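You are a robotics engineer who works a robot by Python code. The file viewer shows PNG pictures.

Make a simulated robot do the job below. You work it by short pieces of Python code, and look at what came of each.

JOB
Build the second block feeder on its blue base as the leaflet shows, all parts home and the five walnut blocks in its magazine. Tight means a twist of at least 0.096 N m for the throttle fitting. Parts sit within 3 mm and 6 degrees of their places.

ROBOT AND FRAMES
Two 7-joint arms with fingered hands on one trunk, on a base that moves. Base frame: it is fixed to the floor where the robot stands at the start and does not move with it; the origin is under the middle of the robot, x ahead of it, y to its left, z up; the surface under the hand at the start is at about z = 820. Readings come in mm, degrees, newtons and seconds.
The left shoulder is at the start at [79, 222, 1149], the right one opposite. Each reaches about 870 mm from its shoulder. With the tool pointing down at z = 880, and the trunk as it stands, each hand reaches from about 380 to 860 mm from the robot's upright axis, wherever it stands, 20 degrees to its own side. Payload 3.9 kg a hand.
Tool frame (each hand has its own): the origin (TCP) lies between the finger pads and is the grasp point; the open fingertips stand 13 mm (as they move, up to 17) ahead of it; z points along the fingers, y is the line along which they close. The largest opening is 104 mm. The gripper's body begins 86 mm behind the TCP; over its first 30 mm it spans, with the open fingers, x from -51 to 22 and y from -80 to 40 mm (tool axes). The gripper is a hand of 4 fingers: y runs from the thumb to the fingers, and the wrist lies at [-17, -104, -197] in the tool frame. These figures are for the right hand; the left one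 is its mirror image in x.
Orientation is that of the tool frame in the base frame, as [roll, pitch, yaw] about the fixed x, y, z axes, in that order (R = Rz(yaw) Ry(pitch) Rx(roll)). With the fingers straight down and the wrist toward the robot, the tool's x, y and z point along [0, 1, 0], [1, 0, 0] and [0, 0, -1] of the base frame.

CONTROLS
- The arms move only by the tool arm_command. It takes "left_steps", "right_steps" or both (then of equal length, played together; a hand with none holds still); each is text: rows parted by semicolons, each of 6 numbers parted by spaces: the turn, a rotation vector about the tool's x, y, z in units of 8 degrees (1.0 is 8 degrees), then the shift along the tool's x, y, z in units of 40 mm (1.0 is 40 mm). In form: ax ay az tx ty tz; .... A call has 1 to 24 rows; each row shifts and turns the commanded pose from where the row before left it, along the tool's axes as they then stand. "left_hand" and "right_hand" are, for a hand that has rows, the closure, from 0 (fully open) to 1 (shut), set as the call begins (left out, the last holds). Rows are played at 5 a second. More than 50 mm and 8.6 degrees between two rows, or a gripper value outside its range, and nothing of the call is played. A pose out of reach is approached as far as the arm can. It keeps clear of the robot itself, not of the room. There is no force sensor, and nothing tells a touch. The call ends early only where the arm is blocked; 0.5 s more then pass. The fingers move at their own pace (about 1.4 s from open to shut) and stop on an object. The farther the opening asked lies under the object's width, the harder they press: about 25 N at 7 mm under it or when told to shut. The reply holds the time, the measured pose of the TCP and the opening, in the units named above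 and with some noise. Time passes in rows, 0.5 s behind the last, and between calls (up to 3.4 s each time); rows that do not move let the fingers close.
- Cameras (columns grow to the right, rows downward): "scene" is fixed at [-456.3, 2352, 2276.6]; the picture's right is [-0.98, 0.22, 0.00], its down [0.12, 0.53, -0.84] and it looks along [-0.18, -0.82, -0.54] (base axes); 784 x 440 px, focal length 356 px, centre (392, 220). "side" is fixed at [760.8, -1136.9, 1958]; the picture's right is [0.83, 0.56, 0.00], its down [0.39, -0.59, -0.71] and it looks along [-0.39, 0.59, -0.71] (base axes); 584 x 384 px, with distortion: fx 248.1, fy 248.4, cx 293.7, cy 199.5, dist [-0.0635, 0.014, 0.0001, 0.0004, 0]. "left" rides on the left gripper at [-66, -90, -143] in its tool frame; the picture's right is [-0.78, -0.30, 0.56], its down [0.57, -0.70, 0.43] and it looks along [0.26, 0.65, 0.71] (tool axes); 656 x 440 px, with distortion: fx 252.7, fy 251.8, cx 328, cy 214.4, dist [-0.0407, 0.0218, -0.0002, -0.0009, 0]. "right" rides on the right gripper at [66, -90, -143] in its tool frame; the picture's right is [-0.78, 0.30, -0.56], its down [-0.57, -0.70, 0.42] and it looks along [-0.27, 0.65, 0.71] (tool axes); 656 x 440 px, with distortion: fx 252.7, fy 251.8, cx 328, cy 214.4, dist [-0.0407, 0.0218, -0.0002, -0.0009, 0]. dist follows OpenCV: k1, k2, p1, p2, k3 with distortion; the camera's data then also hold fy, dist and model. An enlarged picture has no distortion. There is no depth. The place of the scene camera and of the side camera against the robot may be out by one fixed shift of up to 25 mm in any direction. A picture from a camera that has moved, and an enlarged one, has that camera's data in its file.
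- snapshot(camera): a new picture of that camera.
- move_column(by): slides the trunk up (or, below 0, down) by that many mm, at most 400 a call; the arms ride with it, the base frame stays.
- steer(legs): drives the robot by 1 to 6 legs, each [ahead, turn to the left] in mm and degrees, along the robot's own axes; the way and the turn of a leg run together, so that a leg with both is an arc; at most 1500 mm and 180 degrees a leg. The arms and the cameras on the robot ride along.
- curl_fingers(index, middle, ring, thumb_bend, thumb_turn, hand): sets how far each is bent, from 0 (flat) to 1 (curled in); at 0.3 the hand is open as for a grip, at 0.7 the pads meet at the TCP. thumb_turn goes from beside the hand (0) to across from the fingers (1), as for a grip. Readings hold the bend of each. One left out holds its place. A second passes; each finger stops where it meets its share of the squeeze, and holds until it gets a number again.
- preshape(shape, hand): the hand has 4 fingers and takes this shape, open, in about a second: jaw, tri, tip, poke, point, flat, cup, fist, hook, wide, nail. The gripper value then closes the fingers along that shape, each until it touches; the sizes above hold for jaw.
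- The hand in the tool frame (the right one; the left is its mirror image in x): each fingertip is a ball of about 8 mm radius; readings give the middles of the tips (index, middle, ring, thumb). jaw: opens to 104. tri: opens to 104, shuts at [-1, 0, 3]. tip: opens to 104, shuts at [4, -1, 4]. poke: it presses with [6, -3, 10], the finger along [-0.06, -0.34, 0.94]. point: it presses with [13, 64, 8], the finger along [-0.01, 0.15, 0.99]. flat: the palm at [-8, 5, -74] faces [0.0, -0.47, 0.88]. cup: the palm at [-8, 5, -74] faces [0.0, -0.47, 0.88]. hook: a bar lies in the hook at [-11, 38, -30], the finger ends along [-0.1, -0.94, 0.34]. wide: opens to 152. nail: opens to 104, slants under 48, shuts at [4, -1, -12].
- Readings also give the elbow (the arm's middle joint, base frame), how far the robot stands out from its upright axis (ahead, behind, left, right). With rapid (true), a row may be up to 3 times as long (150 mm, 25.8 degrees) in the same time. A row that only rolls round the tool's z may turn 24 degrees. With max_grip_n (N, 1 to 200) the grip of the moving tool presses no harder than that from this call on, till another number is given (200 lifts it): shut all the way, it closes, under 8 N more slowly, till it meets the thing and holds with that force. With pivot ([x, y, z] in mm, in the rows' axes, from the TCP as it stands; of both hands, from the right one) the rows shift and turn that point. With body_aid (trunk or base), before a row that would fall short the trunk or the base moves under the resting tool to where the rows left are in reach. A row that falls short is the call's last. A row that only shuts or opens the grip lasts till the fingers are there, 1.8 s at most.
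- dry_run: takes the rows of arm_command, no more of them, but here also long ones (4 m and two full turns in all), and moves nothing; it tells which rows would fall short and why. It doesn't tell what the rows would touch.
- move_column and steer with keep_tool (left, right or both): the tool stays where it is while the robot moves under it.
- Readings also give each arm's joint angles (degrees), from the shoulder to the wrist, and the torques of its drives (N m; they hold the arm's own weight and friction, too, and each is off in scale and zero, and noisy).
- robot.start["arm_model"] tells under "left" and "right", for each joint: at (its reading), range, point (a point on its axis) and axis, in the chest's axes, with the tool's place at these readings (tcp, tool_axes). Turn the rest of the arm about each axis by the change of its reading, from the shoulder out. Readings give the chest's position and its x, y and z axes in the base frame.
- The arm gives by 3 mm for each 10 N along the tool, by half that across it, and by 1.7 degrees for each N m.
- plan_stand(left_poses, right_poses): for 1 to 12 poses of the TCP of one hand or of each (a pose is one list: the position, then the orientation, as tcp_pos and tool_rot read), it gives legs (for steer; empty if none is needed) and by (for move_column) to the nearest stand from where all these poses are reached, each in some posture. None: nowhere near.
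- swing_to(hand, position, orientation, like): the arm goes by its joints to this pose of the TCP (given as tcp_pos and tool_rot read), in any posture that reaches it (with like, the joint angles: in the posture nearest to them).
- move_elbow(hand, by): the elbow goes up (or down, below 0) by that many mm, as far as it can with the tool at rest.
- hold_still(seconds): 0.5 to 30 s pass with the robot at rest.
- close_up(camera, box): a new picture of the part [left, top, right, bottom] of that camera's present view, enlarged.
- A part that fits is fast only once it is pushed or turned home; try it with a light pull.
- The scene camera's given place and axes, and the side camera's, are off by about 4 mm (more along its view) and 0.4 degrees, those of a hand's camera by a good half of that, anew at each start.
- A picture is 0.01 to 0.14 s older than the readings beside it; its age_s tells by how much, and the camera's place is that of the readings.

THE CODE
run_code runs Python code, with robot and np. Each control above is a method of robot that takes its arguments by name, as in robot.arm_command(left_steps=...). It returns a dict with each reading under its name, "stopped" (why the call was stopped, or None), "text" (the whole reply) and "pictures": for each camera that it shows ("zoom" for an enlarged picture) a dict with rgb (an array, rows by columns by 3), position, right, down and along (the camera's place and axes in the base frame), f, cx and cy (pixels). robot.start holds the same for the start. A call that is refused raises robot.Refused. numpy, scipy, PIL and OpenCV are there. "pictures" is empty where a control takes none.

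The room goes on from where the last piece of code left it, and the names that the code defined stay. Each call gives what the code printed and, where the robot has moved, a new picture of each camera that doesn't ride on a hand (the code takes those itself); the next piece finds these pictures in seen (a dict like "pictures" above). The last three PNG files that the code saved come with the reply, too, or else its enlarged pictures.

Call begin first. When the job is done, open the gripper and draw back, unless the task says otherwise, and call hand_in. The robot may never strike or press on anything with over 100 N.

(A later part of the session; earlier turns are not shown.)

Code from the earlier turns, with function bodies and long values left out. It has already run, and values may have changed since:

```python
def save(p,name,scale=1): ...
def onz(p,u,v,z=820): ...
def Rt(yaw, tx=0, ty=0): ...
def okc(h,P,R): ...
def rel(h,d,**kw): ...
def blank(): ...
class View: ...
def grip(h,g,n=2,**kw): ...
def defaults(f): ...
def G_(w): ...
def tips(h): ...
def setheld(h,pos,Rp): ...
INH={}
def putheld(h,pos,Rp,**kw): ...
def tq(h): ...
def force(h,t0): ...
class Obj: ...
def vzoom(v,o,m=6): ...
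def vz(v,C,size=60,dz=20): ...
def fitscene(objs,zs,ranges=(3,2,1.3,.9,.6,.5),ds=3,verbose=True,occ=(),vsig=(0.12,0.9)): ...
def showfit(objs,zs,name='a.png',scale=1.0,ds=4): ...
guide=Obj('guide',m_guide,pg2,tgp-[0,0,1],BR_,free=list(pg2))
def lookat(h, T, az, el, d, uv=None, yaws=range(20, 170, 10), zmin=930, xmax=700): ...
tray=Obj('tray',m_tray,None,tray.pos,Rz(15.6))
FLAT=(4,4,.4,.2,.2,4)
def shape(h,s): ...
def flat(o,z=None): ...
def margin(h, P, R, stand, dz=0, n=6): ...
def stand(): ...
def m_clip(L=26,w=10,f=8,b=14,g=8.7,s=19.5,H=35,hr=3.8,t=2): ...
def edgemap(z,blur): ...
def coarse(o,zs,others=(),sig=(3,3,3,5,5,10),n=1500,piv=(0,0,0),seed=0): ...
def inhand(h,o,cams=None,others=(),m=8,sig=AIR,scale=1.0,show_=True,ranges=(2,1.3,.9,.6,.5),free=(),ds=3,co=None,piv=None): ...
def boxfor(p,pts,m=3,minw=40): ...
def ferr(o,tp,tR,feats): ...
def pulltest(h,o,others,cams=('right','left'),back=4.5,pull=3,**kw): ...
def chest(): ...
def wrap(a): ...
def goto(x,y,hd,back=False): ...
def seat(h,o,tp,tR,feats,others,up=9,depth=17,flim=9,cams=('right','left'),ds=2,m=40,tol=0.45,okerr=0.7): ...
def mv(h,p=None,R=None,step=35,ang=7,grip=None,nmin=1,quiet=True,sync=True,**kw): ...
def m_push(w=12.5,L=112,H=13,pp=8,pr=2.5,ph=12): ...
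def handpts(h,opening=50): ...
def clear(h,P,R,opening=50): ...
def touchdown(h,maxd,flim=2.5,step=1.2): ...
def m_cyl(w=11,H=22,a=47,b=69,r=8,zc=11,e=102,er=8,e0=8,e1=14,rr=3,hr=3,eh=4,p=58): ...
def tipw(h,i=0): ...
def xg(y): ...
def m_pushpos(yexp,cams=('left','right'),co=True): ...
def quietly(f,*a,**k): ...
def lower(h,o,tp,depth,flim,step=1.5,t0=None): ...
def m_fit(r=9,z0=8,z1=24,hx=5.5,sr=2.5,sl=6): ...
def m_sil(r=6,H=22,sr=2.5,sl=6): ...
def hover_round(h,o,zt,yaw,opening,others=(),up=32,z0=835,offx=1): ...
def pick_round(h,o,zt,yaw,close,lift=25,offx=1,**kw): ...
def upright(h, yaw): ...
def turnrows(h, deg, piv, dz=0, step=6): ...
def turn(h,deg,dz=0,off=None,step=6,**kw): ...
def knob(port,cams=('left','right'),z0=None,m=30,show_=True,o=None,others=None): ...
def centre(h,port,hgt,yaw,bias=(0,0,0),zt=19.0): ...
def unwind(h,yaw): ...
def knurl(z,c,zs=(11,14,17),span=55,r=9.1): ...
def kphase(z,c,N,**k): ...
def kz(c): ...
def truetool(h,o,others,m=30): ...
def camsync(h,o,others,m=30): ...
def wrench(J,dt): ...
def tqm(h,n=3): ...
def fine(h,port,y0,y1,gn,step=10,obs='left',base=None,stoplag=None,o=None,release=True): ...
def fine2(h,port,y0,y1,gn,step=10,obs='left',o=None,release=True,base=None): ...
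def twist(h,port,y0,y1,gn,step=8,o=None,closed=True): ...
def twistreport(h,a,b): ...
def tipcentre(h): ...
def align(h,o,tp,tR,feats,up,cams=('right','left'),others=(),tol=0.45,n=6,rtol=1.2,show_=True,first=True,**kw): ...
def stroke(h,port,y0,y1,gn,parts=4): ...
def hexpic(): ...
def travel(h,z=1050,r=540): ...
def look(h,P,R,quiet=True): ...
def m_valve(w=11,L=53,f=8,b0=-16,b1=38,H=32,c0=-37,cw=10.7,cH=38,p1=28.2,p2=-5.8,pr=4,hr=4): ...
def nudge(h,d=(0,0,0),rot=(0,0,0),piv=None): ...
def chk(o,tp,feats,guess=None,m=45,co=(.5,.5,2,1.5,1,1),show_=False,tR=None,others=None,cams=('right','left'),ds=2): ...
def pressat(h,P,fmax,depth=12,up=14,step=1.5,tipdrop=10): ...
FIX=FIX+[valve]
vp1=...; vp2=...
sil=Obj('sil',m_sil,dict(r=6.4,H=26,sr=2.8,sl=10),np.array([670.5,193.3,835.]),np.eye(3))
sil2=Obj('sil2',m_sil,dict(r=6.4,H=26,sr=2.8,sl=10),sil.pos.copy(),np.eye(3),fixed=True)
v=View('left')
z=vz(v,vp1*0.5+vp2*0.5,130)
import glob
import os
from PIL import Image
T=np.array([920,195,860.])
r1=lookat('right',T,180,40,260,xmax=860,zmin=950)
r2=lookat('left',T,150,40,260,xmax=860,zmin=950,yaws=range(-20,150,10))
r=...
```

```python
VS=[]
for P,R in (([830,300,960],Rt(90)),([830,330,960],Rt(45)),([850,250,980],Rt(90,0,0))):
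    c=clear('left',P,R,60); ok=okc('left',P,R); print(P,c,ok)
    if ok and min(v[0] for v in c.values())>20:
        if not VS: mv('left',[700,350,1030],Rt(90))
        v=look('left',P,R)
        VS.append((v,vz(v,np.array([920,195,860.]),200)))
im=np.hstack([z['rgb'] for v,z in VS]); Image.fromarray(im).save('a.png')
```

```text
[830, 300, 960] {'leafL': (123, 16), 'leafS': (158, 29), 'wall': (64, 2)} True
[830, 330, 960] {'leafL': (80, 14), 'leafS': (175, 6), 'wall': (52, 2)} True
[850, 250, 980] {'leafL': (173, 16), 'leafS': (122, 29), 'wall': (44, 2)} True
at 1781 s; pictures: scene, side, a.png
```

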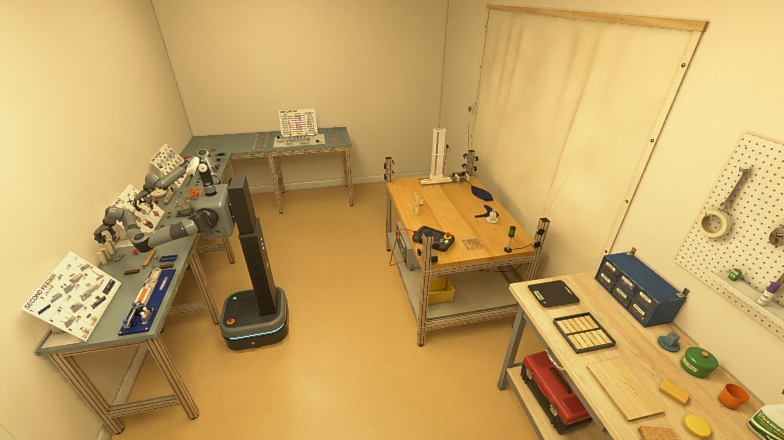

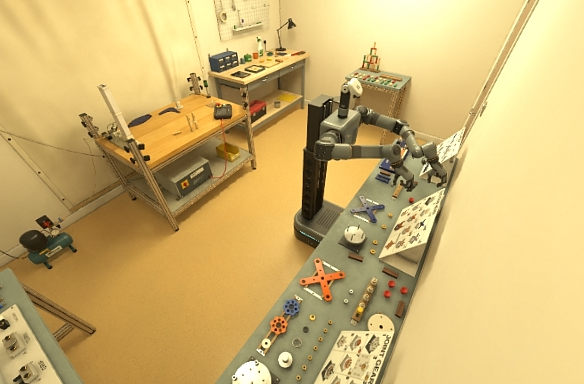

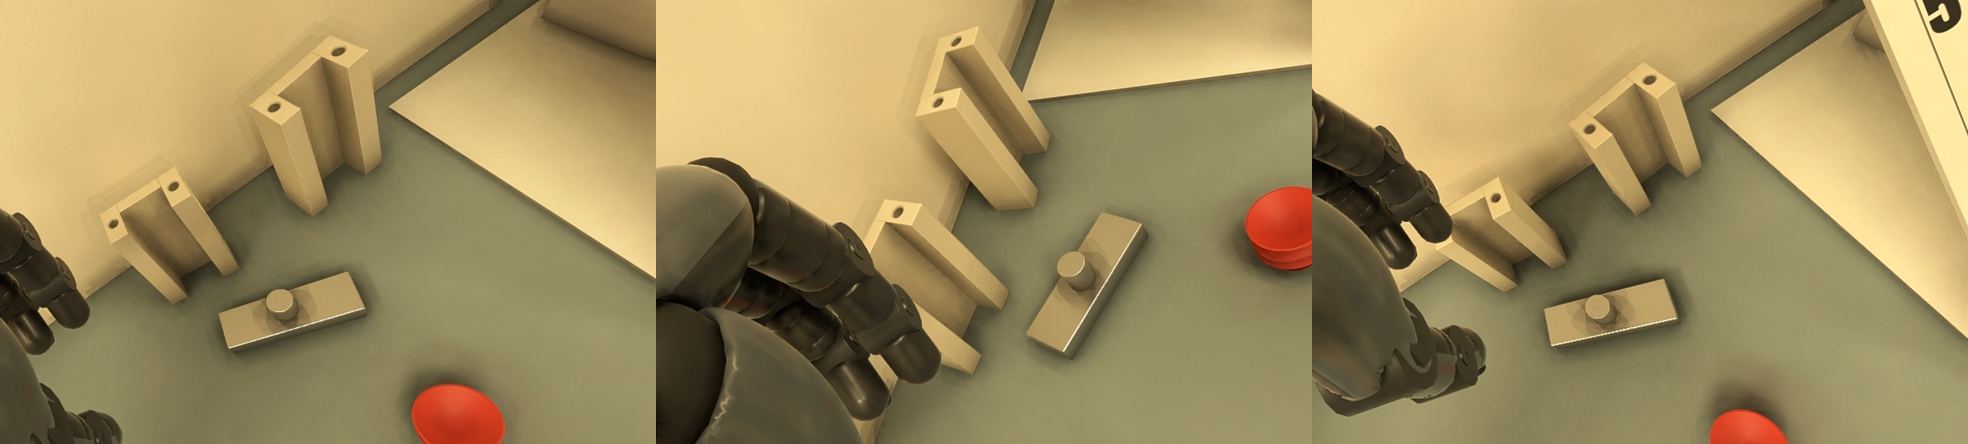

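```python
Z=[z for v,z in VS]
def ray(z,u,v):
    d=np.array(z['along'])+np.array(z['right'])*(u-z['cx'])/z['f']+np.array(z['down'])*(v-z['cy'])/z['f']
    return np.array(z['position'],float),d/np.linalg.norm(d)
def tri(obs):
    A=np.zeros((3,3));b=np.zeros(3)
    for z,u,v in obs:
        o,d=ray(z,u,v);M=np.eye(3)-np.outer(d,d);A+=M;b+=M@o
    P=np.linalg.solve(A,b)
    return P,[round(float(np.linalg.norm(np.cross(P-ray(z,u,v)[0],ray(z,u,v)[1]))),2) for z,u,v in obs]
print(tri([(Z[0],274,107),(Z[1],282,103),(Z[2],278,129)]))
print(tri([(Z[0],338,51),(Z[1],301,41),(Z[2],338,80)]))
print(tri([(Z[0],174,186),(Z[1],242,211),(Z[2],184,198)]))
for p in [(313,216),(326,206),(367,175),(381,165),(345,163),(175,303),(186,295),(225,275),(238,267)]:
    print(p,onz(Z[0],*p,820))
print('wt',[onz(Z[0],*p,820) for p in [(234,352),(367,314)]])
print(tri([(Z[0],280,301),(Z[1],415,264),(Z[2],286,306)]))
print(tri([(Z[0],219,313),(Z[1],371,335),(Z[2],233,309)]))
print(tri([(Z[0],348,271),(Z[1],448,211),(Z[2],353,278)]))
print(tri([(Z[0],365,307),(Z[1],488,223),(Z[2],366,318)]))
print(tri([(Z[0],228,349),(Z[1],406,352),(Z[2],239,346)]))
print(guide.par); print(guide.mf(**guide.par) if not isinstance(guide.mf,str) else '')
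```

```text
(array([920.21, 163.44, 909.09]), [0.66, 0.42, 0.43])
(array([922.79, 125.66, 910.35]), [0.47, 0.21, 0.29])
(array([917.38, 225.63, 910.41]), [0.79, 0.5, 0.49])
(313, 216) [908.23 166.93 820.  ]
(326, 206) [908.94 157.47 820.  ]
(367, 175) [910.8  128.66 820.  ]
(381, 165) [911.09 119.35 820.  ]
(345, 163) [927.04 131.01 820.  ]
(175, 303) [912.41 268.69 820.  ]
(186, 295) [912.74 259.48 820.  ]
(225, 275) [908.59 231.03 820.  ]
(238, 267) [908.09 221.4  820.  ]
wt [array([860.64, 254.28, 820.  ]), array([839.09, 184.21, 820.  ])]
(array([859.83, 216.84, 847.32]), [0.46, 0.34, 0.22])
(array([882.27, 248.55, 829.78]), [0.9, 0.32, 0.61])
(array([859.98, 177.93, 831.52]), [0.33, 0.38, 0.15])
(array([837.88, 185.03, 831.92]), [0.71, 0.52, 0.34])
(array([859.27, 255.85, 832.06]), [0.61, 0.61, 0.38])
{'w': np.float64(25.040770108441585), 'wi': np.float64(13.630680039550063), 'y0': np.float64(-50.12977226363719), 'y1': np.float64(155.20137493093318), 'n': np.float64(22.24891168789898), 'f': np.float64(10.434959295163148), 'H': np.float64(26.408215930010247), 'px': np.float64(19.239786436848224), 'py': np.float64(34.040487156736695), 'ph': np.float64(13.511880270203726), 'pr': np.float64(2.48749366732316), 'hr': np.float64(2.8652562487142332)}
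[('b', np.float64(-25.040770108441585), np.float64(25.040770108441585), np.float64(-50.12977226363719), np.float64(155.20137493093318), 0, np.float64(10.434959295163148)), ('h', 0, 0, np.float64(2.8652562487142332), np.float64(10.434959295163148)), ('h', 0, 132.5, np.float64(2.8652562487142332), np.float64(10.434959295163148)), ('b', np.float64(13.630680039550063), np.float64(25.040770108441585), np.float64(22.24891168789898), np.float64(155.20137493093318), np.float64(10.434959295163148), np.float64(26.408215930010247)), ('b', np.float64(13.630680039550063), np.float64(25.040770108441585), np.float64(-50.12977226363719), np.float64(-22.24891168789898), np.float64(10.434959295163148), np.float64(26.408215930010247)), ('b', np.float64(-25.040770108441585), np.float64(-13.630680039550063), np.float64(22.24891168789898), np.float64(155.20137493093318), np.float64(10.434959295163148), np.float64(26.408215930010247)), ('b', np.float64(-25.040770108441585), np.float64(-13.630680039550063), np.float64(-50.12977226363719), np.float64(-22.24891168789898), np.float64(10.434959295163148), np.float64(26.408215930010247)), ('c', np.float64(-19.239786436848224), np.float64(-34.040487156736695), np.float64(2.48749366732316), np.float64(26.408215930010247), np.float64(39.920096200213976)), ('c', np.float64(-19.239786436848224), np.float64(34.040487156736695), np.float64(2.48749366732316), np.float64(26.408215930010247), np.float64(39.920096200213976)), ('c', np.float64(19.239786436848224), np.float64(-34.040487156736695), np.float64(2.48749366732316), np.float64(26.408215930010247), np.float64(39.920096200213976)), ('c', np.float64(19.239786436848224), np.float64(34.040487156736695), np.float64(2.48749366732316), np.float64(26.408215930010247), np.float64(39.920096200213976))]
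at 1781 s; pictures: none, as the robot has not moved
```

```python
def m_up(w=25,wi=13.6,a=11.8,b=12.5,c=5.5,H=90,px=19.24,hr=3.0):
    return [('b',wi,w,-a,b,0,H),('b',-w,-wi,-a,b,0,H),('b',-wi,wi,c,b,0,H),('h',px,0,hr,H),('h',-px,0,hr,H)]
def m_wt(w=12,L=37,H=12,r=6.3,kh=27.3):
    return [('b',-w,w,-L,L,0,H),('c',0,0,r,H,kh)]
def Rz_(a):
    a=np.radians(a); return np.array([[np.cos(a),-np.sin(a),0],[np.sin(a),np.cos(a),0],[0,0,1.]])
upB=Obj('upB',m_up,defaults(m_up),np.array([921.5,144.6,820.]),Rz_(-86.1),sig=FLAT,free=('w','wi','a','b','c','H','hr'))
upA=Obj('upA',m_up,defaults(m_up),np.array([919.1,244.7,820.]),Rz_(-95.2),sig=FLAT,free=('w','wi','a','b','c','H','hr'))
wt=Obj('wt',m_wt,defaults(m_wt),np.array([859.9,216.8,820.]),Rz_(-17),sig=FLAT,free=('w','L','H','r','kh'))
fitscene([upA,upB,wt],Z)
showfit([upA,upB,wt],Z,'a.png')
print(upA.par,upB.par,wt.par)
```

```text
upA [921.04 244.92 820.  ] rpy [  0.1   -0.1  -97.31] ['208/251', '150/175', '190/222'] sd [0.69 0.62 0.27 0.07 0.11 0.13] {'w': 25.1, 'wi': 13.5, 'a': 11.7, 'b': 12.3, 'c': 4.8, 'H': 89.1, 'hr': 2.7}
  upB [922.12 144.25 820.2 ] rpy [  0.09  -0.12 -84.52] ['215/264', '221/264', '204/256'] sd [0.71 0.65 0.29 0.08 0.11 0.11] {'w': 25.1, 'wi': 13.4, 'a': 11.7, 'b': 12.2, 'c': 4.8, 'H': 88.9, 'hr': 2.7}
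  wt [860.06 217.3  819.82] rpy [ -0.03   0.05 -16.92] ['120/131', '118/138', '103/141'] sd [0.63 0.6  0.28 0.14 0.17 0.12] {'w': 12.0, 'L': 37.0, 'H': 11.1, 'r': 6.9, 'kh': 27.2}
{'w': np.float64(25.085897517561264), 'wi': np.float64(13.467187531810398), 'a': np.float64(11.7183884017428), 'b': np.float64(12.295998204594856), 'c': np.float64(4.7729277501523875), 'H': np.float64(89.05364496603846), 'px': 19.24, 'hr': np.float64(2.720180311456389)} {'w': np.float64(25.141894267811463), 'wi': np.float64(13.437020577775565), 'a': np.float64(11.745131001415062), 'b': np.float64(12.18252681660267), 'c': np.float64(4.765337378103136), 'H': np.float64(88.92257476156261), 'px': 19.24, 'hr': np.float64(2.7389139707519456)} {'w': np.float64(11.997307034135998), 'L': np.float64(36.95389065314383), 'H': np.float64(11.12219963540751), 'r': np.float64(6.927214528508334), 'kh': np.float64(27.226027364833886)}
at 1781 s; pictures: a.png
```

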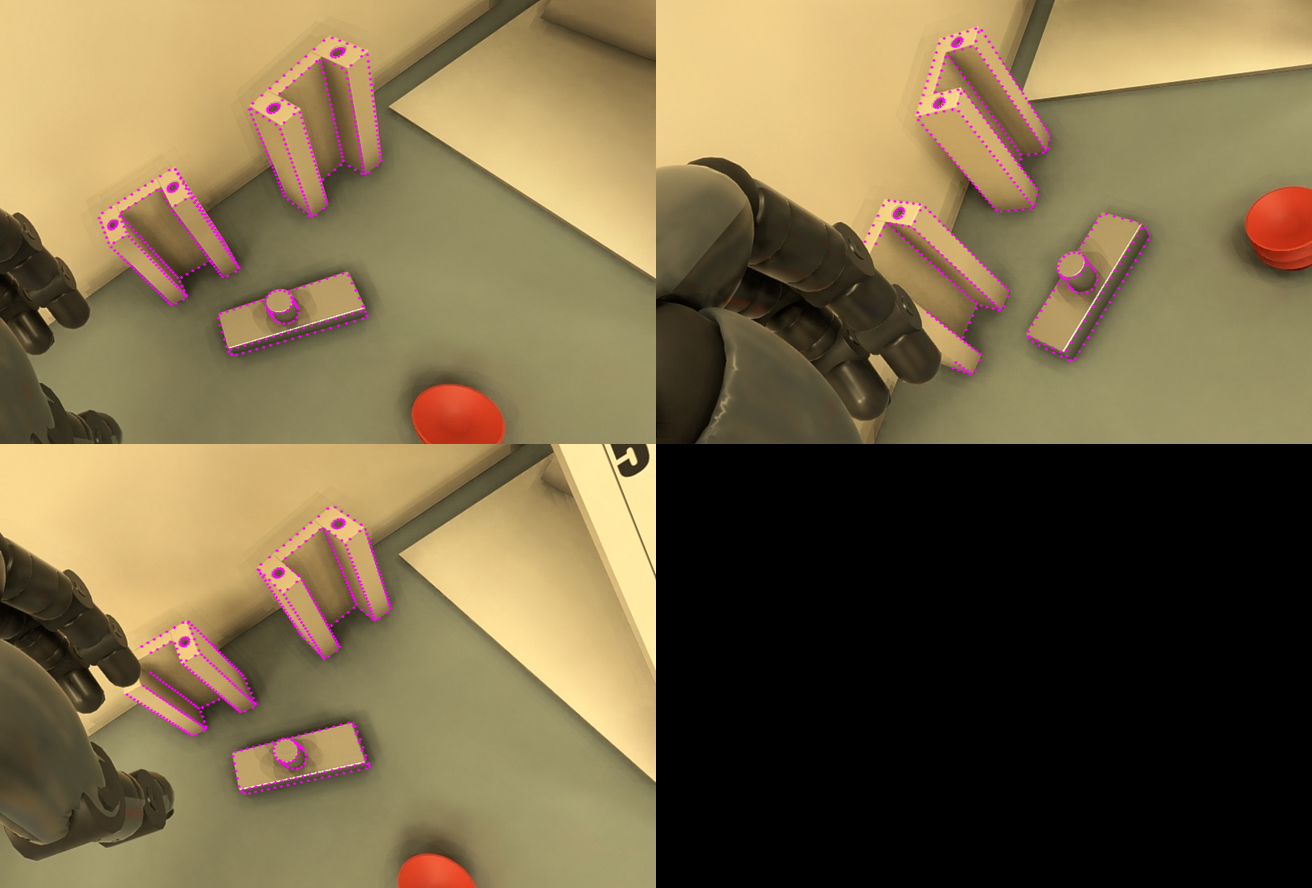

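```python
UP=dict(w=25.1,wi=13.45,a=11.75,b=12.2,c=4.8,H=89.0,px=19.24,hr=2.75)
for o in (upA,upB): o.par=dict(UP); o.free=()
wt.free=()
def Ry_(a):
    a=np.radians(a); return np.array([[np.cos(a),0,np.sin(a)],[0,1,0],[-np.sin(a),0,np.cos(a)]])
def Rx_(a):
    a=np.radians(a); return np.array([[1,0,0],[0,np.cos(a),-np.sin(a)],[0,np.sin(a),np.cos(a)]])
tpB=guide.w([0,34.04,26.4]); tRB=guide.R.copy()
tpA=guide.w([0,-34.04,26.4]); tRA=guide.R@Rz_(180)
print(tpA,tpB)
for th in (20,28,35):
    RL=Rt(90)@Ry_(th); RR=Rt(270)@Ry_(-th)
    lp=np.array([0,-1.5,67.])
    for h,o,Rl,tp,tR in (('left',upB,RL,tpB,tRB),('right',upA,RR,tpA,tRA)):
        P=o.pos+o.R@lp; R=o.R@Rl
        print(th,h,'pick',clear(h,P,R,70),[(s,margin(h,P,R,s)) for s in ([(150,240,0),(150,100,0),(150,0,0)] if h=='left' else [(150,240,0),(150,400,0),(150,500,0)])])
        P=tp+tR@lp; R=tR@Rl
        print('    place',[(s,margin(h,P,R,s)) for s in [(17,662,0),(17,570,0),(17,480,0),(17,400,0),(17,750,0)]])
```

```text
[569.45 536.49 862.33] [569.82 604.57 862.16]
20 left pick {'leafL': (184, 31), 'leafS': (-23, 6), 'wall': (-11, 0)} [((150, 240, 0), None), ((150, 100, 0), (43, [77, 26, -63, 45, 100, -53, -67])), ((150, 0, 0), (3, [97, 23, -142, 26, -161, -54, -104]))]
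    place [((17, 662, 0), (32, [105, 26, -101, 102, 66, -83, 95])), ((17, 570, 0), (28, [99, 44, -101, 116, 57, -83, 93])), ((17, 480, 0), (19, [87, 60, -94, 125, 48, -84, 84])), ((17, 400, 0), (15, [73, 74, -83, 129, 42, -81, 74])), ((17, 750, 0), None)]
20 right pick {'leafL': (155, 6), 'leafS': (5, 31), 'wall': (-11, 0)} [((150, 240, 0), (39, [78, 19, -62, 41, 95, -51, -62])), ((150, 400, 0), (3, [98, 25, -143, 30, -161, -52, -104])), ((150, 500, 0), (0, [87, 27, -139, 9, -164, -67, -107]))]
    place [((17, 662, 0), (19, [88, 60, -95, 125, 48, -84, 85])), ((17, 570, 0), (28, [100, 43, -101, 116, 58, -83, 93])), ((17, 480, 0), (33, [107, 26, -103, 102, 67, -82, 96])), ((17, 400, 0), None), ((17, 750, 0), (15, [75, 75, -86, 129, 42, -80, 74]))]
28 left pick {'leafL': (186, 31), 'leafS': (-24, 6), 'wall': (-10, 0)} [((150, 240, 0), None), ((150, 100, 0), (58, [77, 35, -74, 60, 100, -39, -61])), ((150, 0, 0), (5, [103, 29, -142, 43, -156, -40, -115]))]
    place [((17, 662, 0), (31, [111, 20, -106, 97, 72, -84, 92])), ((17, 570, 0), (30, [106, 37, -106, 113, 62, -85, 92])), ((17, 480, 0), (22, [95, 55, -102, 122, 51, -87, 85])), ((17, 400, 0), (17, [80, 69, -92, 127, 41, -87, 74])), ((17, 750, 0), None)]
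28 right pick {'leafL': (155, 6), 'leafS': (9, 31), 'wall': (-10, 0)} [((150, 240, 0), (52, [81, 29, -79, 58, 97, -36, -52])), ((150, 400, 0), (4, [104, 30, -143, 45, -156, -39, -115])), ((150, 500, 0), (6, [98, 37, -141, 38, -158, -48, -120]))]
    place [((17, 662, 0), (22, [96, 55, -103, 122, 51, -88, 85])), ((17, 570, 0), (30, [106, 37, -107, 112, 63, -85, 92])), ((17, 480, 0), (28, [109, 20, -104, 97, 71, -87, 92])), ((17, 400, 0), None), ((17, 750, 0), (16, [79, 70, -91, 128, 41, -87, 74]))]
35 left pick {'leafL': (188, 31), 'leafS': (-24, 6), 'wall': (-8, 0)} [((150, 240, 0), None), ((150, 100, 0), None), ((150, 0, 0), None)]
    place [((17, 662, 0), (12, [94, 17, -92, 91, 56, -103, 81])), ((17, 570, 0), (28, [110, 32, -111, 109, 67, -87, 90])), ((17, 480, 0), (24, [98, 50, -106, 120, 52, -91, 84])), ((17, 400, 0), (18, [87, 65, -99, 126, 42, -91, 75])), ((17, 750, 0), None)]
35 right pick {'leafL': (155, 6), 'leafS': (21, 31), 'wall': (-8, 0)} [((150, 240, 0), (53, [86, 33, -94, 67, 92, -22, -40])), ((150, 400, 0), None), ((150, 500, 0), (7, [101, 42, -140, 48, -155, -39, -130]))]
    place [((17, 662, 0), (23, [98, 50, -105, 120, 52, -92, 84])), ((17, 570, 0), (25, [108, 32, -108, 108, 65, -90, 90])), ((17, 480, 0), (23, [108, 15, -104, 92, 71, -92, 88])), ((17, 400, 0), None), ((17, 750, 0), (18, [86, 66, -99, 126, 41, -91, 75]))]
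at 1781 s; pictures: none, as the robot has not moved
```

```python
L2=[]
for P,R in (([800,330,1000],Rt(20)),([740,300,1010],Rt(45))):
    c=clear('left',P,R,60); ok=okc('left',P,R); print(P,c,ok)
    if ok and min(v[0] for v in c.values())>20:
        mv('left',P,R)
        L2.append(robot.snapshot(camera='left')['pictures']['left'])
im=np.hstack([z['rgb'] for z in L2]); Image.fromarray(im).resize((im.shape[1]*3//2,im.shape[0]*3//2),Image.LANCZOS).save('a.png')
```

```text
[800, 330, 1000] {'leafL': (87, 14), 'leafS': (176, 6), 'wall': (96, 2)} True
[740, 300, 1010] {'leafL': (179, 8), 'leafS': (170, 5), 'wall': (142, 2)} True
at 1785 s; pictures: scene, side, a.png
```

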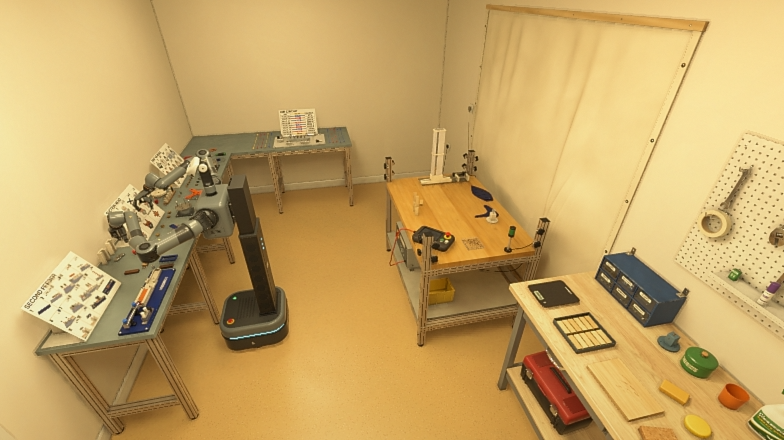

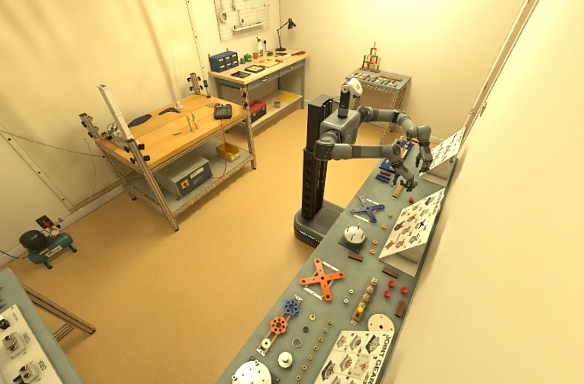

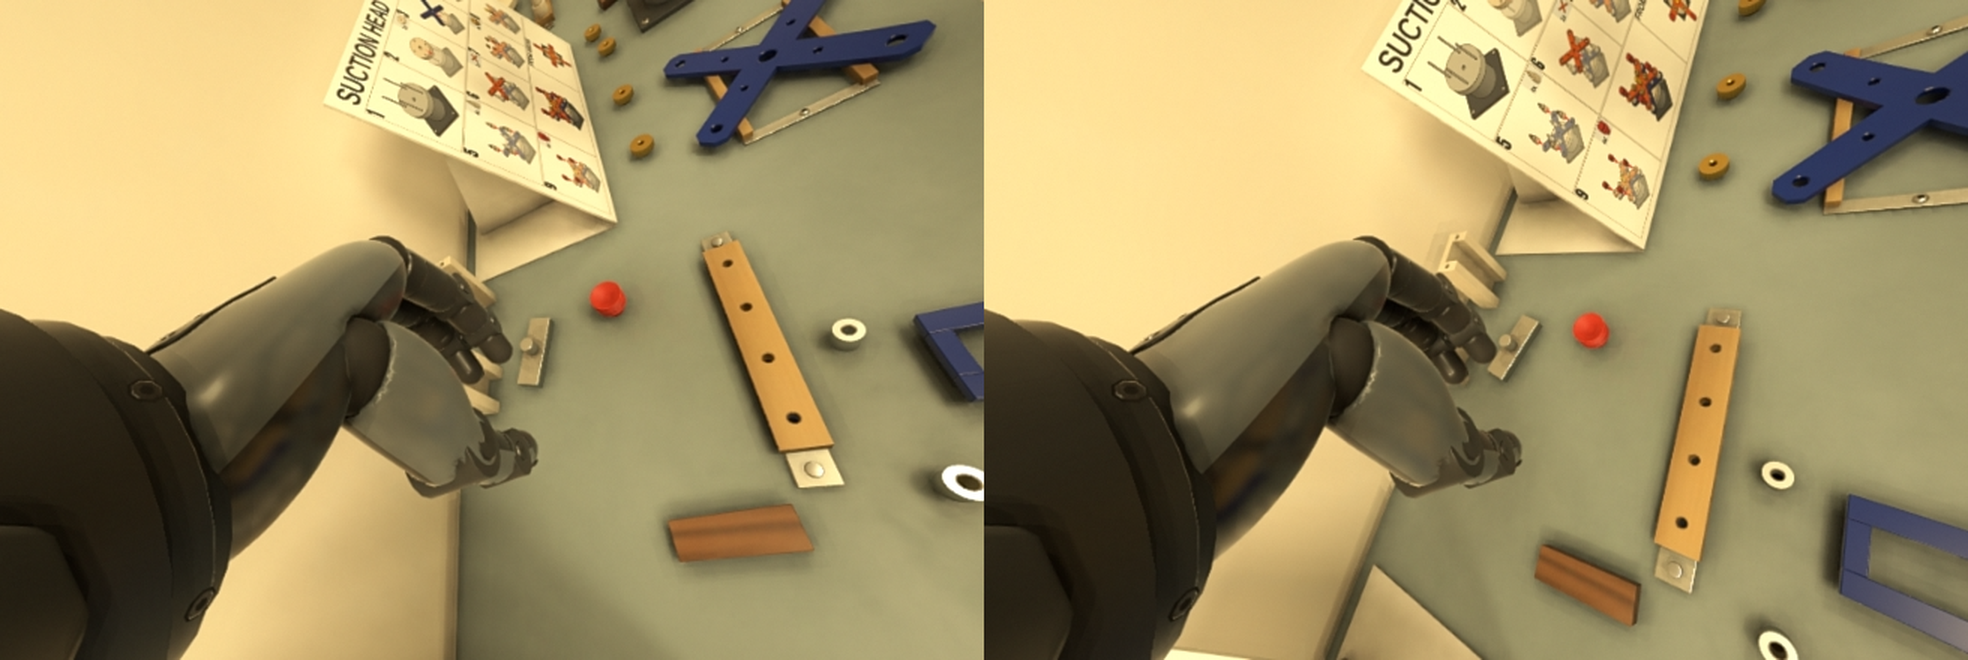

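```python
import cv2
def rayd(z,u,v):
    if 'dist' in z and z['dist'] is not None:
        K=np.array([[z['f'],0,z['cx']],[0,z.get('fy',z['f']),z['cy']],[0,0,1.]])
        x,y=cv2.undistortPoints(np.array([[[u,v]]],float),K,np.array(z['dist'],float))[0,0]
    else: x,y=(u-z['cx'])/z['f'],(v-z['cy'])/z['f']
    d=np.array(z['along'])+np.array(z['right'])*x+np.array(z['down'])*y
    return np.array(z['position'],float),d/np.linalg.norm(d)
ray=rayd if 'ray0' not in globals() else ray
def tri_(obs):
    A=np.zeros((3,3));b=np.zeros(3)
    for z,u,v in obs:
        o,d=rayd(z,u,v);M=np.eye(3)-np.outer(d,d);A+=M;b+=M@o
    P=np.linalg.solve(A,b)
    return P,[round(float(np.linalg.norm(np.cross(P-rayd(z,u,v)[0],rayd(z,u,v)[1]))),2) for z,u,v in obs]
print(tri_([(L2[0],324/1.5,104/1.5),(L2[1],(1362-984)/1.5,71/1.5)]))
print(tri_([(L2[0],615/1.5,221/1.5),(L2[1],(1644-984)/1.5,248/1.5)]))
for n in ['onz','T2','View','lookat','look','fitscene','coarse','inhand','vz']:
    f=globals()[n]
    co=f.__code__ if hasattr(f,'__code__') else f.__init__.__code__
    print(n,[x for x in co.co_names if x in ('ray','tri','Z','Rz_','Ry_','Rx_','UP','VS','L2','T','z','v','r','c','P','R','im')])
```

```text
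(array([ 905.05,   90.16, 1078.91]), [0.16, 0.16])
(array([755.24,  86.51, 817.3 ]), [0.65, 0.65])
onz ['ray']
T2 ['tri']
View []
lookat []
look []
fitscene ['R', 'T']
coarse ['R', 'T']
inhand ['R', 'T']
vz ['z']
at 1785 s; pictures: none, as the robot has not moved
```

```python
import types
def allnames(co):
    s=set(co.co_names)
    for c in co.co_consts:
        if isinstance(c,types.CodeType): s|=allnames(c)
    return s
for n,f in list(globals().items()):
    fs=[]
    if isinstance(f,types.FunctionType): fs=[f]
    elif isinstance(f,type) and f.__module__==__name__ if '__name__' in globals() else False: fs=[g for g in vars(f).values() if isinstance(g,types.FunctionType)]
    for g in fs:
        u=allnames(g.__code__)&{'ray','tri','Rz_','Ry_','Rx_','UP','VS','L2','Z','wt'}
        if u: print(n,g.__name__,u)
def spheres(h,w):
    S=[(10,w/2+8,3.5,9),(-11,w/2+8,4,9),(0,-w/2-8,2,9),(10,w/2+6,10,5),(-11,w/2+6,10,5),
       (12,w/2+20,-18,11),(-11,w/2+20,-18,11),(12,min(w/2+28,62),-42,12),(-11,min(w/2+28,62),-42,12),(11,35,-72,13),(-12,35,-72,13),
       (-33,0,-60,10),(-36,20,-45,11),(-37,40,-65,13),(0,-w/2-20,-25,12),(0,-58,-60,15)]
    for x in (-41,12):
        for y in (-70,30):
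            for z in (-96,-125): S.append((x,y,z,10))
    S+=[(66,-90,-143,25),(-17,-104,-197,50),(-17,-60,-160,45)]
    S=np.array(S,float)
    if h=='left': S[:,0]*=-1
    return S
def clr(h,P,R,w):
    S=spheres(h,w); W=np.asarray(P)+S[:,:3]@R.T; out={}
    out['wall']=961-W[:,0]-S[:,3]
    for nm,a,b,y0,y1 in (('S',np.array([755,820.]),np.array([905,1079.]),-332,91),('L',np.array([752,820.]),np.array([905,1092.]),474,908)):
        q=W[:,[0,2]]; t=np.clip(((q-a)@(b-a))/((b-a)@(b-a)),0,1); d=np.linalg.norm(q-(a+t[:,None]*(b-a)),axis=1)-3
        dy=np.maximum(np.maximum(y0-W[:,1],W[:,1]-y1),0); out[nm]=np.hypot(np.maximum(d,0),dy)-S[:,3]
    out['bench']=W[:,2]-820-S[:,3]
    return {k:(int(v.min()),int(v.argmin())) for k,v in out.items()}
for th in (20,28,35):
    RL=Rt(90)@Ry_(th); RR=Rt(270)@Ry_(-th)
    for h,o,Rl in (('left',upB,RL),('right',upA,RR)):
        for up in (0,45):
            print(th,h,up,clr(h,o.pos+o.R@np.array([0,-0.5,69.+up]),o.R@Rl,64))
```

```text
onz onz {'ray'}
tri tri {'ray'}
onplane onplane {'ray'}
T2 T2 {'tri'}
20 left 0 {'wall': (8, 12), 'S': (9, 23), 'L': (182, 25), 'bench': (51, 3)}
20 left 45 {'wall': (8, 12), 'S': (10, 22), 'L': (186, 25), 'bench': (96, 3)}
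20 right 0 {'wall': (8, 12), 'S': (20, 25), 'L': (171, 7), 'bench': (51, 3)}
20 right 45 {'wall': (8, 12), 'S': (36, 25), 'L': (162, 7), 'bench': (96, 3)}
28 left 0 {'wall': (15, 1), 'S': (7, 23), 'L': (188, 25), 'bench': (50, 3)}
28 left 45 {'wall': (15, 1), 'S': (8, 22), 'L': (193, 25), 'bench': (95, 3)}
28 right 0 {'wall': (14, 1), 'S': (34, 25), 'L': (169, 7), 'bench': (50, 3)}
28 right 45 {'wall': (15, 1), 'S': (51, 25), 'L': (161, 7), 'bench': (95, 3)}
35 left 0 {'wall': (15, 1), 'S': (6, 23), 'L': (193, 25), 'bench': (50, 3)}
35 left 45 {'wall': (15, 1), 'S': (7, 22), 'L': (199, 25), 'bench': (95, 3)}
35 right 0 {'wall': (15, 1), 'S': (45, 25), 'L': (168, 7), 'bench': (50, 3)}
35 right 45 {'wall': (15, 1), 'S': (63, 25), 'L': (160, 7), 'bench': (95, 3)}
at 1785 s; pictures: none, as the robot has not moved
```

```python
travel('left')
TH=30
RR=Rt(270)@Ry_(-TH); RL=Rt(90)@Ry_(TH)
shape('right','tri'); grip('right',G_(68),1)
R=upA.R@RR
P1=np.array([760,245,1010.])
print(okc('right',P1,R),okc.t[:150]); print(clr('right',P1,R,68))
mv('right',[680,200,1040],Rt(130))
mv('right',P1,R)
Ph=upA.w([0,-0.5,69+46])
print(okc('right',Ph,R),okc.t[:150])
mv('right',Ph+[-50,0,25],R,step=25)
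v=View('right'); z1=vzoom(v,upA,20)
mv('right',Ph,R,step=15)
v=View('right'); z2=vzoom(v,upA,20)
upA.sig=FLAT
fitscene([upA],[z1,z2]); showfit([upA],[z1,z2],'a.png')
print(tips('right'))
```

```text
True every row is in reach
right fingertips at the last pose, as now bent (base frame): [[759.0, 286.0, 1002.0], [777.0, 283.0, 1013.0], [759.0, 238.0, 107
{'wall': (175, 1), 'S': (135, 2), 'L': (184, 6), 'bench': (171, 3)}
True every row is in reach
right fingertips at the last pose, as now bent (base frame): [[918.0, 287.0, 927.0], [937.0, 285.0, 938.0], [918.0, 238.0, 997.0
right no landmarks
right no landmarks
  upA [918.65 245.08 820.26] rpy [  0.25  -0.03 -97.3 ] ['192/220', '244/255'] sd [0.71 0.73 0.35 0.09 0.1  0.13] 
right w 68.6 [[10.6, 41.2, 3.0], [-10.6, 41.1, 3.8], [-30.0, -6.7, -53.7], [0.6, -42.9, 3.5]] tq [21.94, 3.98, 8.93, -1.17, -1.01, 1.28, 0.01]
None
at 1797 s; pictures: scene, side, a.png
```

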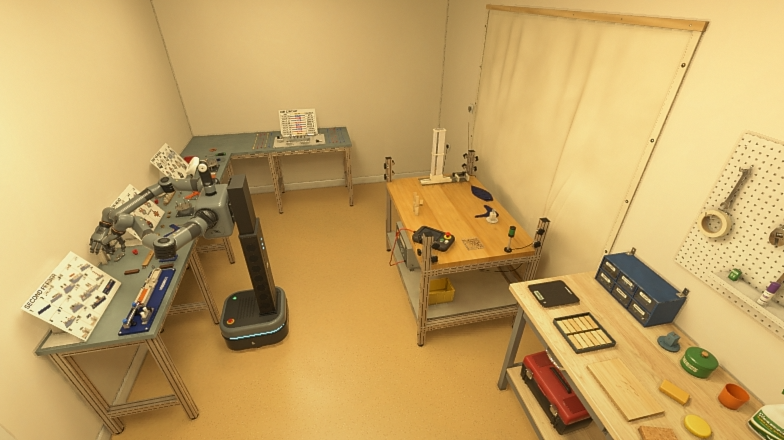

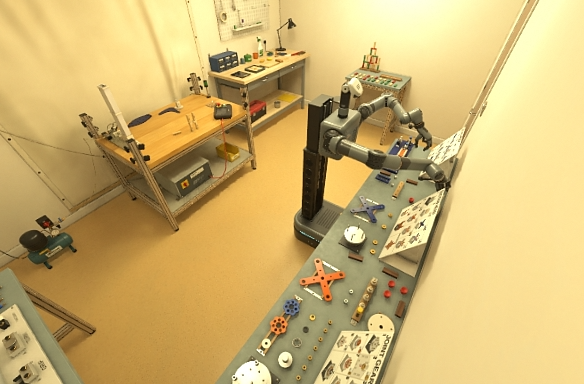

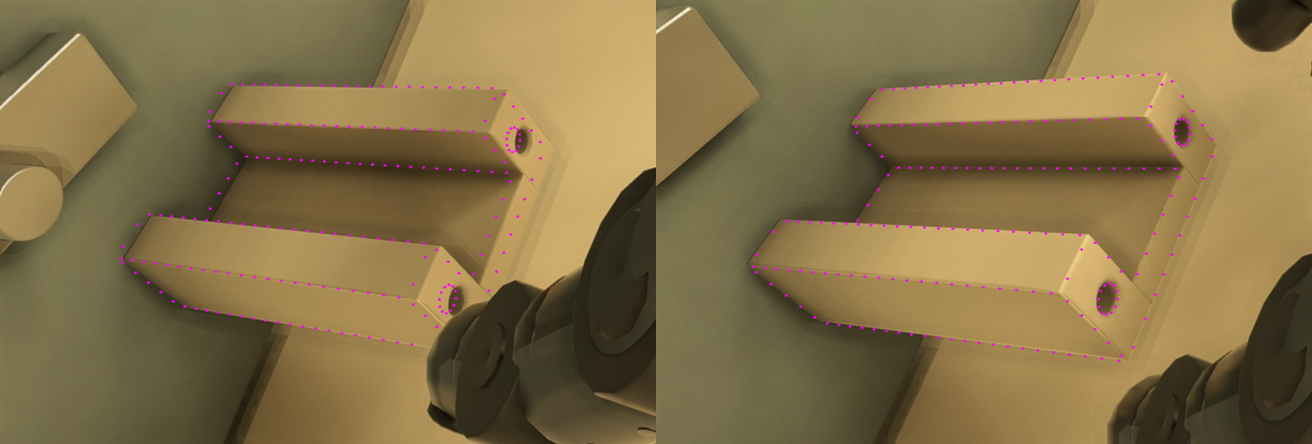

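```python
robot.hold_still(seconds=0.5)
v=View('right'); z2=vzoom(v,upA,20)
flat(upA,820)
coarse(upA,[z2],sig=(2,2,0.1,0.1,0.1,1))
fitscene([upA],[z2]); showfit([upA],[z2],'a.png',scale=1.5)
print(upA.pos)
```

```text
right no landmarks
  coarse [ 0.32  0.13 -0.   -0.01 -0.01  0.28]
  upA [918.58 245.   820.03] rpy [  0.17   0.09 -97.17] ['249/261'] sd [0.96 0.99 0.37 0.11 0.12 0.18] 
[918.58 245.   820.03]
at 1797 s; pictures: scene, side, a.png
```

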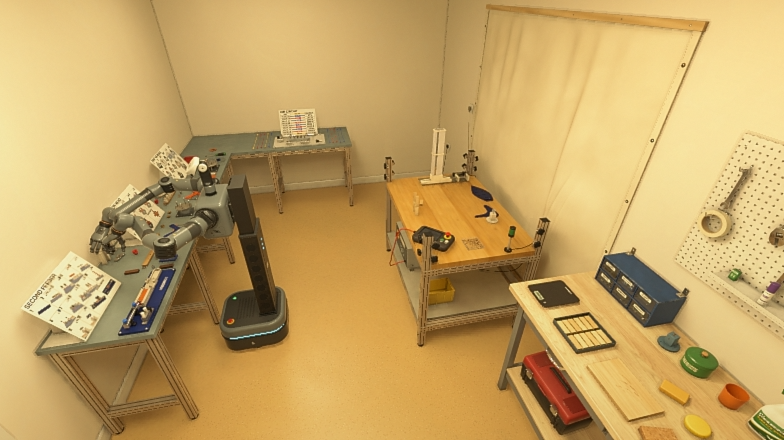

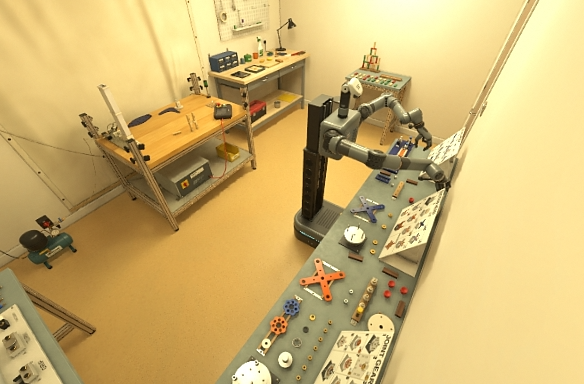

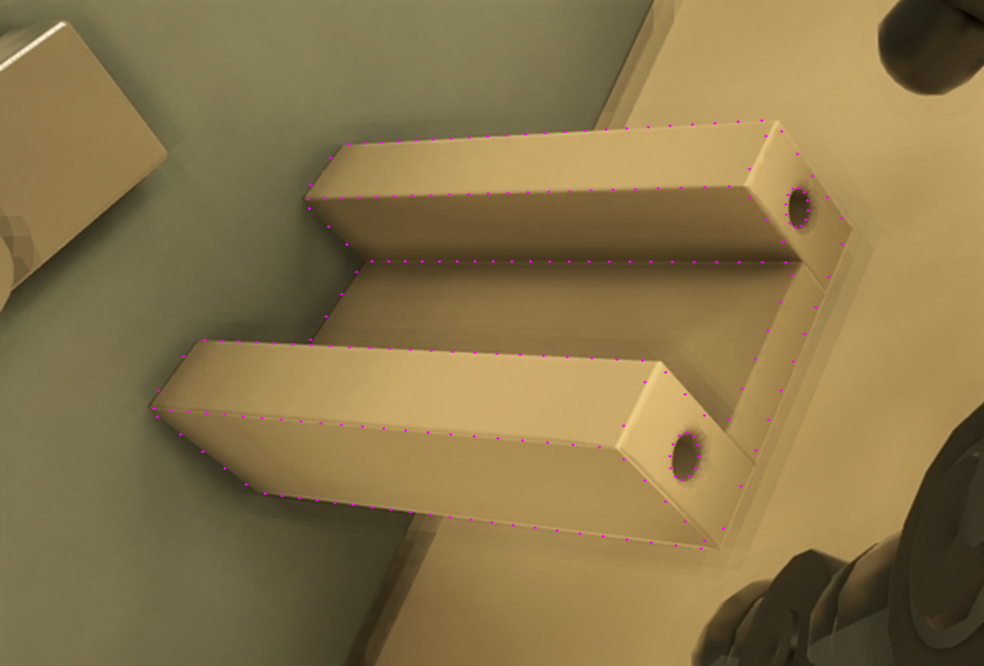

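```python
flat(upA,820)
R=upA.R@RR
mv('right',upA.w([0.5,-1.5,69+44]),R,step=10)
t0=tq('right')
mv('right',upA.w([0.5,-1.5,69]),R,step=10)
print('F',force('right',t0))
v=View('right'); z1=vz(v,upA.w([0,0,55]),120)
grip('right',G_(54),2); grip('right',G_(41),4)
tips('right')
v=View('right'); z2=vz(v,upA.w([0,0,55]),120)
fitscene([upA],[z2]); showfit([upA],[z1,z2],'a.png')
```

```text
F [ 0.24  0.63 -0.29]
right no landmarks
right w 43.5 [[9.8, 31.0, 4.4], [-11.6, 30.4, 3.8], [-29.8, -6.0, -62.6], [0.0, -32.3, 2.3]] tq [22.91, 4.02, 9.16, -0.85, -0.9, 1.1, 0.05]
right no landmarks
  upA [918.81 243.4  820.05] rpy [  0.01   0.01 -97.8 ] ['141/155'] sd [0.95 0.97 0.37 0.13 0.16 0.2 ]
at 1803 s; pictures: scene, side, a.png
```

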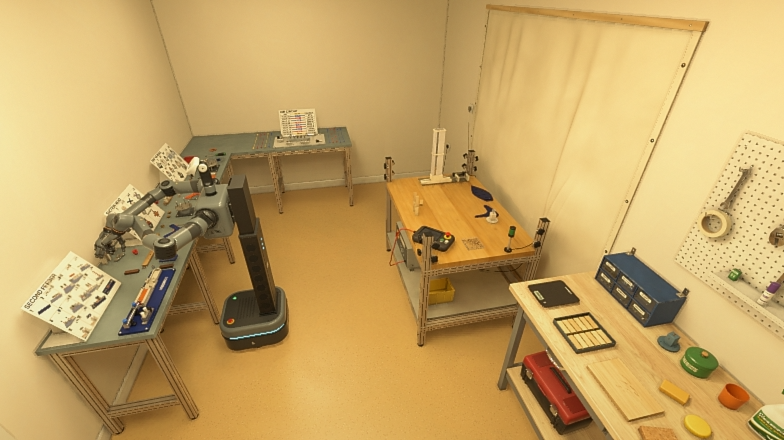

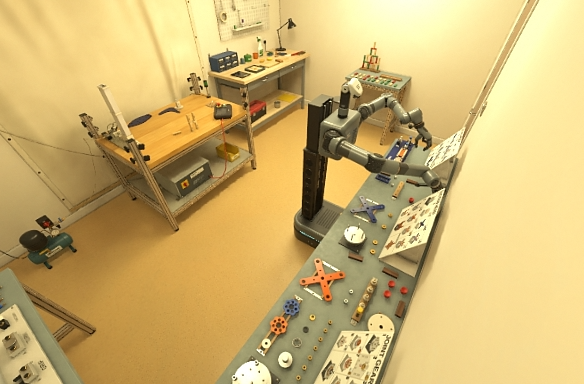

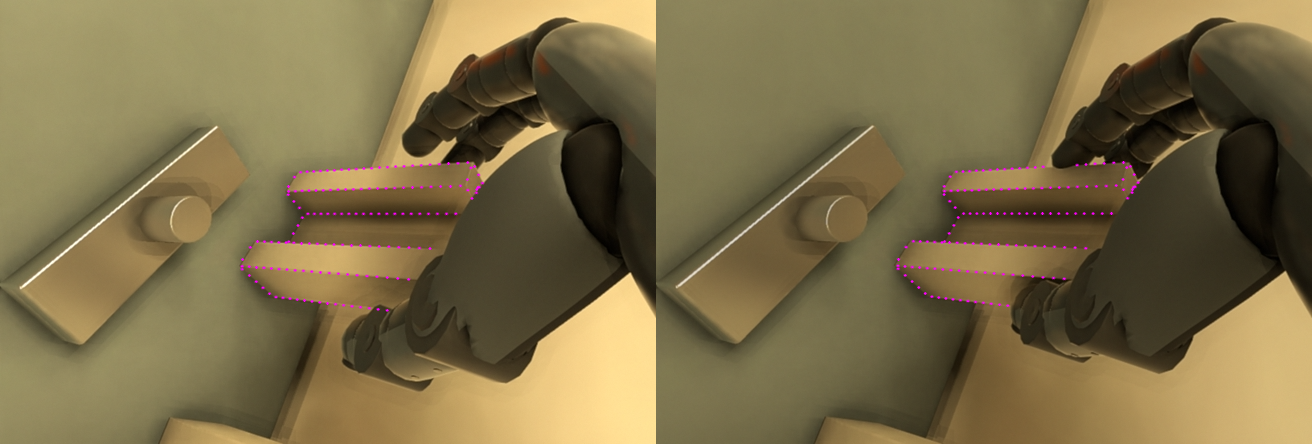

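```python
setheld('right',upA.pos,upA.R)
rel('right',[0,0,12],step=6)
rel('right',[-5,0,45],step=15)
inhand('right',upA,cams=('right',),co=(1,1,1,2,2,2))
rel('right',[-120,0,40],step=25)
tips('right'); print(INH['right'])
```

```text
coarse [-0.88  0.9   0.05 -0.24  1.51  0.34]
  upA [910.55 243.42 877.78] rpy [ -1.55  -0.45 -97.47] ['159/164'] sd [0.94 0.96 0.94 0.2  0.3  0.22] 
right w 43.6 [[9.2, 30.3, 3.7], [-11.6, 30.4, 3.8], [-30.8, -5.5, -65.2], [0.1, -31.5, 2.5]] tq [18.42, 3.07, 10.43, -1.79, -0.98, 1.01, -0.06]
(array([35.38, -1.33, 58.51]), array([[ 0.  , -0.85, -0.52],
       [-1.  , -0.01,  0.01],
       [-0.01,  0.52, -0.85]]))
at 1807 s; pictures: scene, side, a.png
```

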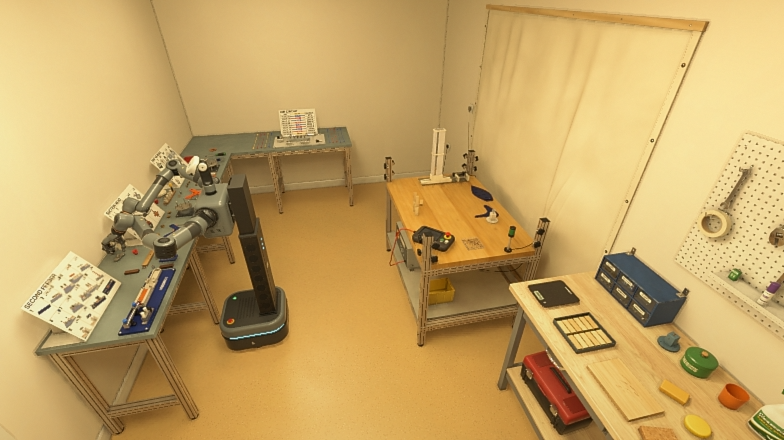

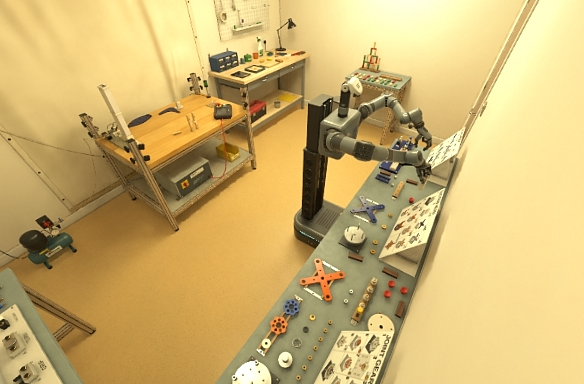

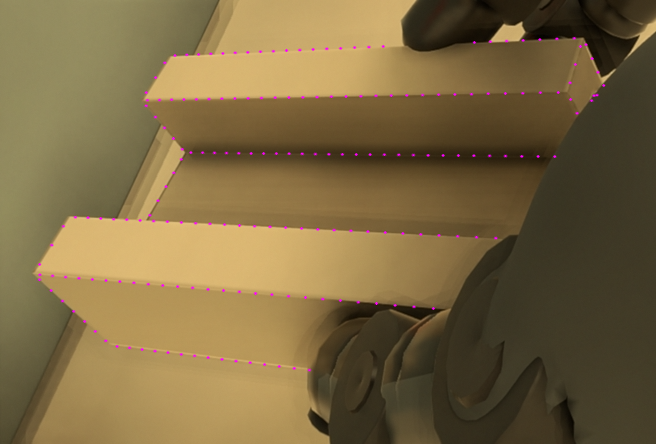

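```python
rel('right',[-100,0,20],step=25)
travel('right')
goto(17,540,0)
Pt=tpA+[0,0,70]
Rtool=tRA@INH['right'][1].T; Ptool=Pt-Rtool@INH['right'][0]
print(Ptool,okc('right',Ptool,Rtool),okc.t[:100],clr('right',Ptool,Rtool,50))
for P,R in (([660,800,930],Rt(20)),([640,800,930],Rt(30,-10,0)),([640,820,920],Rt(30,-15,0))):
    print(P,okc('left',P,R),clr('left',P,R,60))
blank()
```

```text
stand [156.9 237.9 114.6] chest [153.4, 240.1, 1148.4] 114.94
stand [ 18.9 547.8 114.9] chest [12.9, 541.7, 1148.4] 114.97
stand [ 13.2 537.8  -0.9] chest [15.0, 540.5, 1147.3] -1.01
[ 570.07  537.15 1000.71] True every row is in reach
right fingertips at the last pose, as now bent (base frame): [[599.0, 543.0, 9 {'wall': (326, 7), 'S': (478, 1), 'L': (198, 5), 'bench': (162, 3)}
[660, 800, 930] True {'wall': (239, 13), 'S': (655, 7), 'L': (99, 1), 'bench': (95, 3)}
[640, 800, 930] True {'wall': (255, 13), 'S': (668, 7), 'L': (115, 1), 'bench': (93, 2)}
[640, 820, 920] True {'wall': (255, 13), 'S': (691, 5), 'L': (111, 1), 'bench': (80, 2)}
at 1825 s; pictures: scene, side, x.png
```

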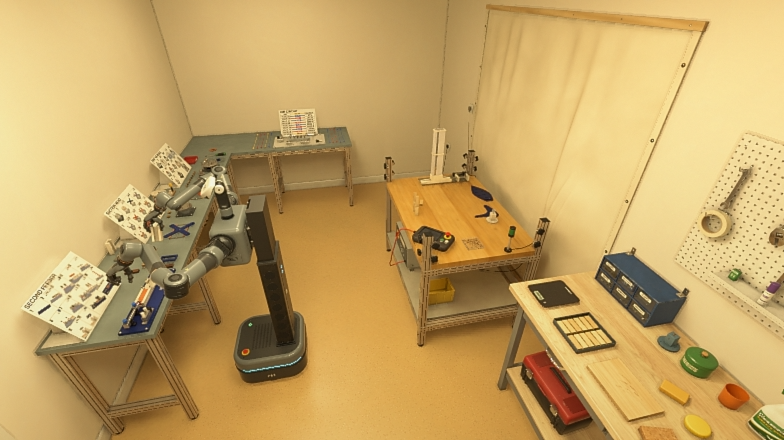

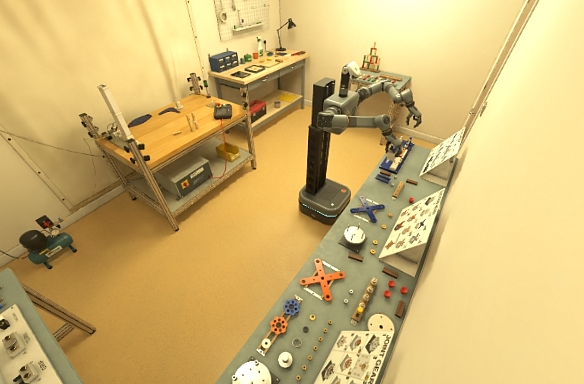

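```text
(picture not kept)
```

```python
mv('left',[660,830,1030],Rt(20)); mv('left',[660,830,935],Rt(20))
putheld('right',tpA+[0,0,90],tRA)
putheld('right',tpA+[0,0,28],tRA)
FX=FIX+[tray]
inhand('right',upA,cams=('right','left'),others=FX,m=20,co=(1.5,1.5,1.5,1.5,1.5,1.5),ds=2.5)
print(upA.pos-tpA)
```

```text
coarse [ 2.21 -1.49  0.03 -1.31 -0.33 -0.77]
  upA [572.7  533.04 889.77] rpy [  1.57   0.53 179.06] ['168/212', '166/170'] sd [0.07 0.15 0.14 0.18 0.09 0.14] 
  clipA (fixed) []
  clipB (fixed) []
  guide (fixed) ['131/172', '150/203']
  push (fixed) []
  cyl (fixed) []
  fitB (fixed) []
  fitA (fixed) []
  valve (fixed) []
  sil1 (fixed) []
  sil2 (fixed) []
  tray (fixed) ['134/170', '61/93']
[ 3.25 -3.45 27.44]
at 1831 s; pictures: scene, side, a.png
```

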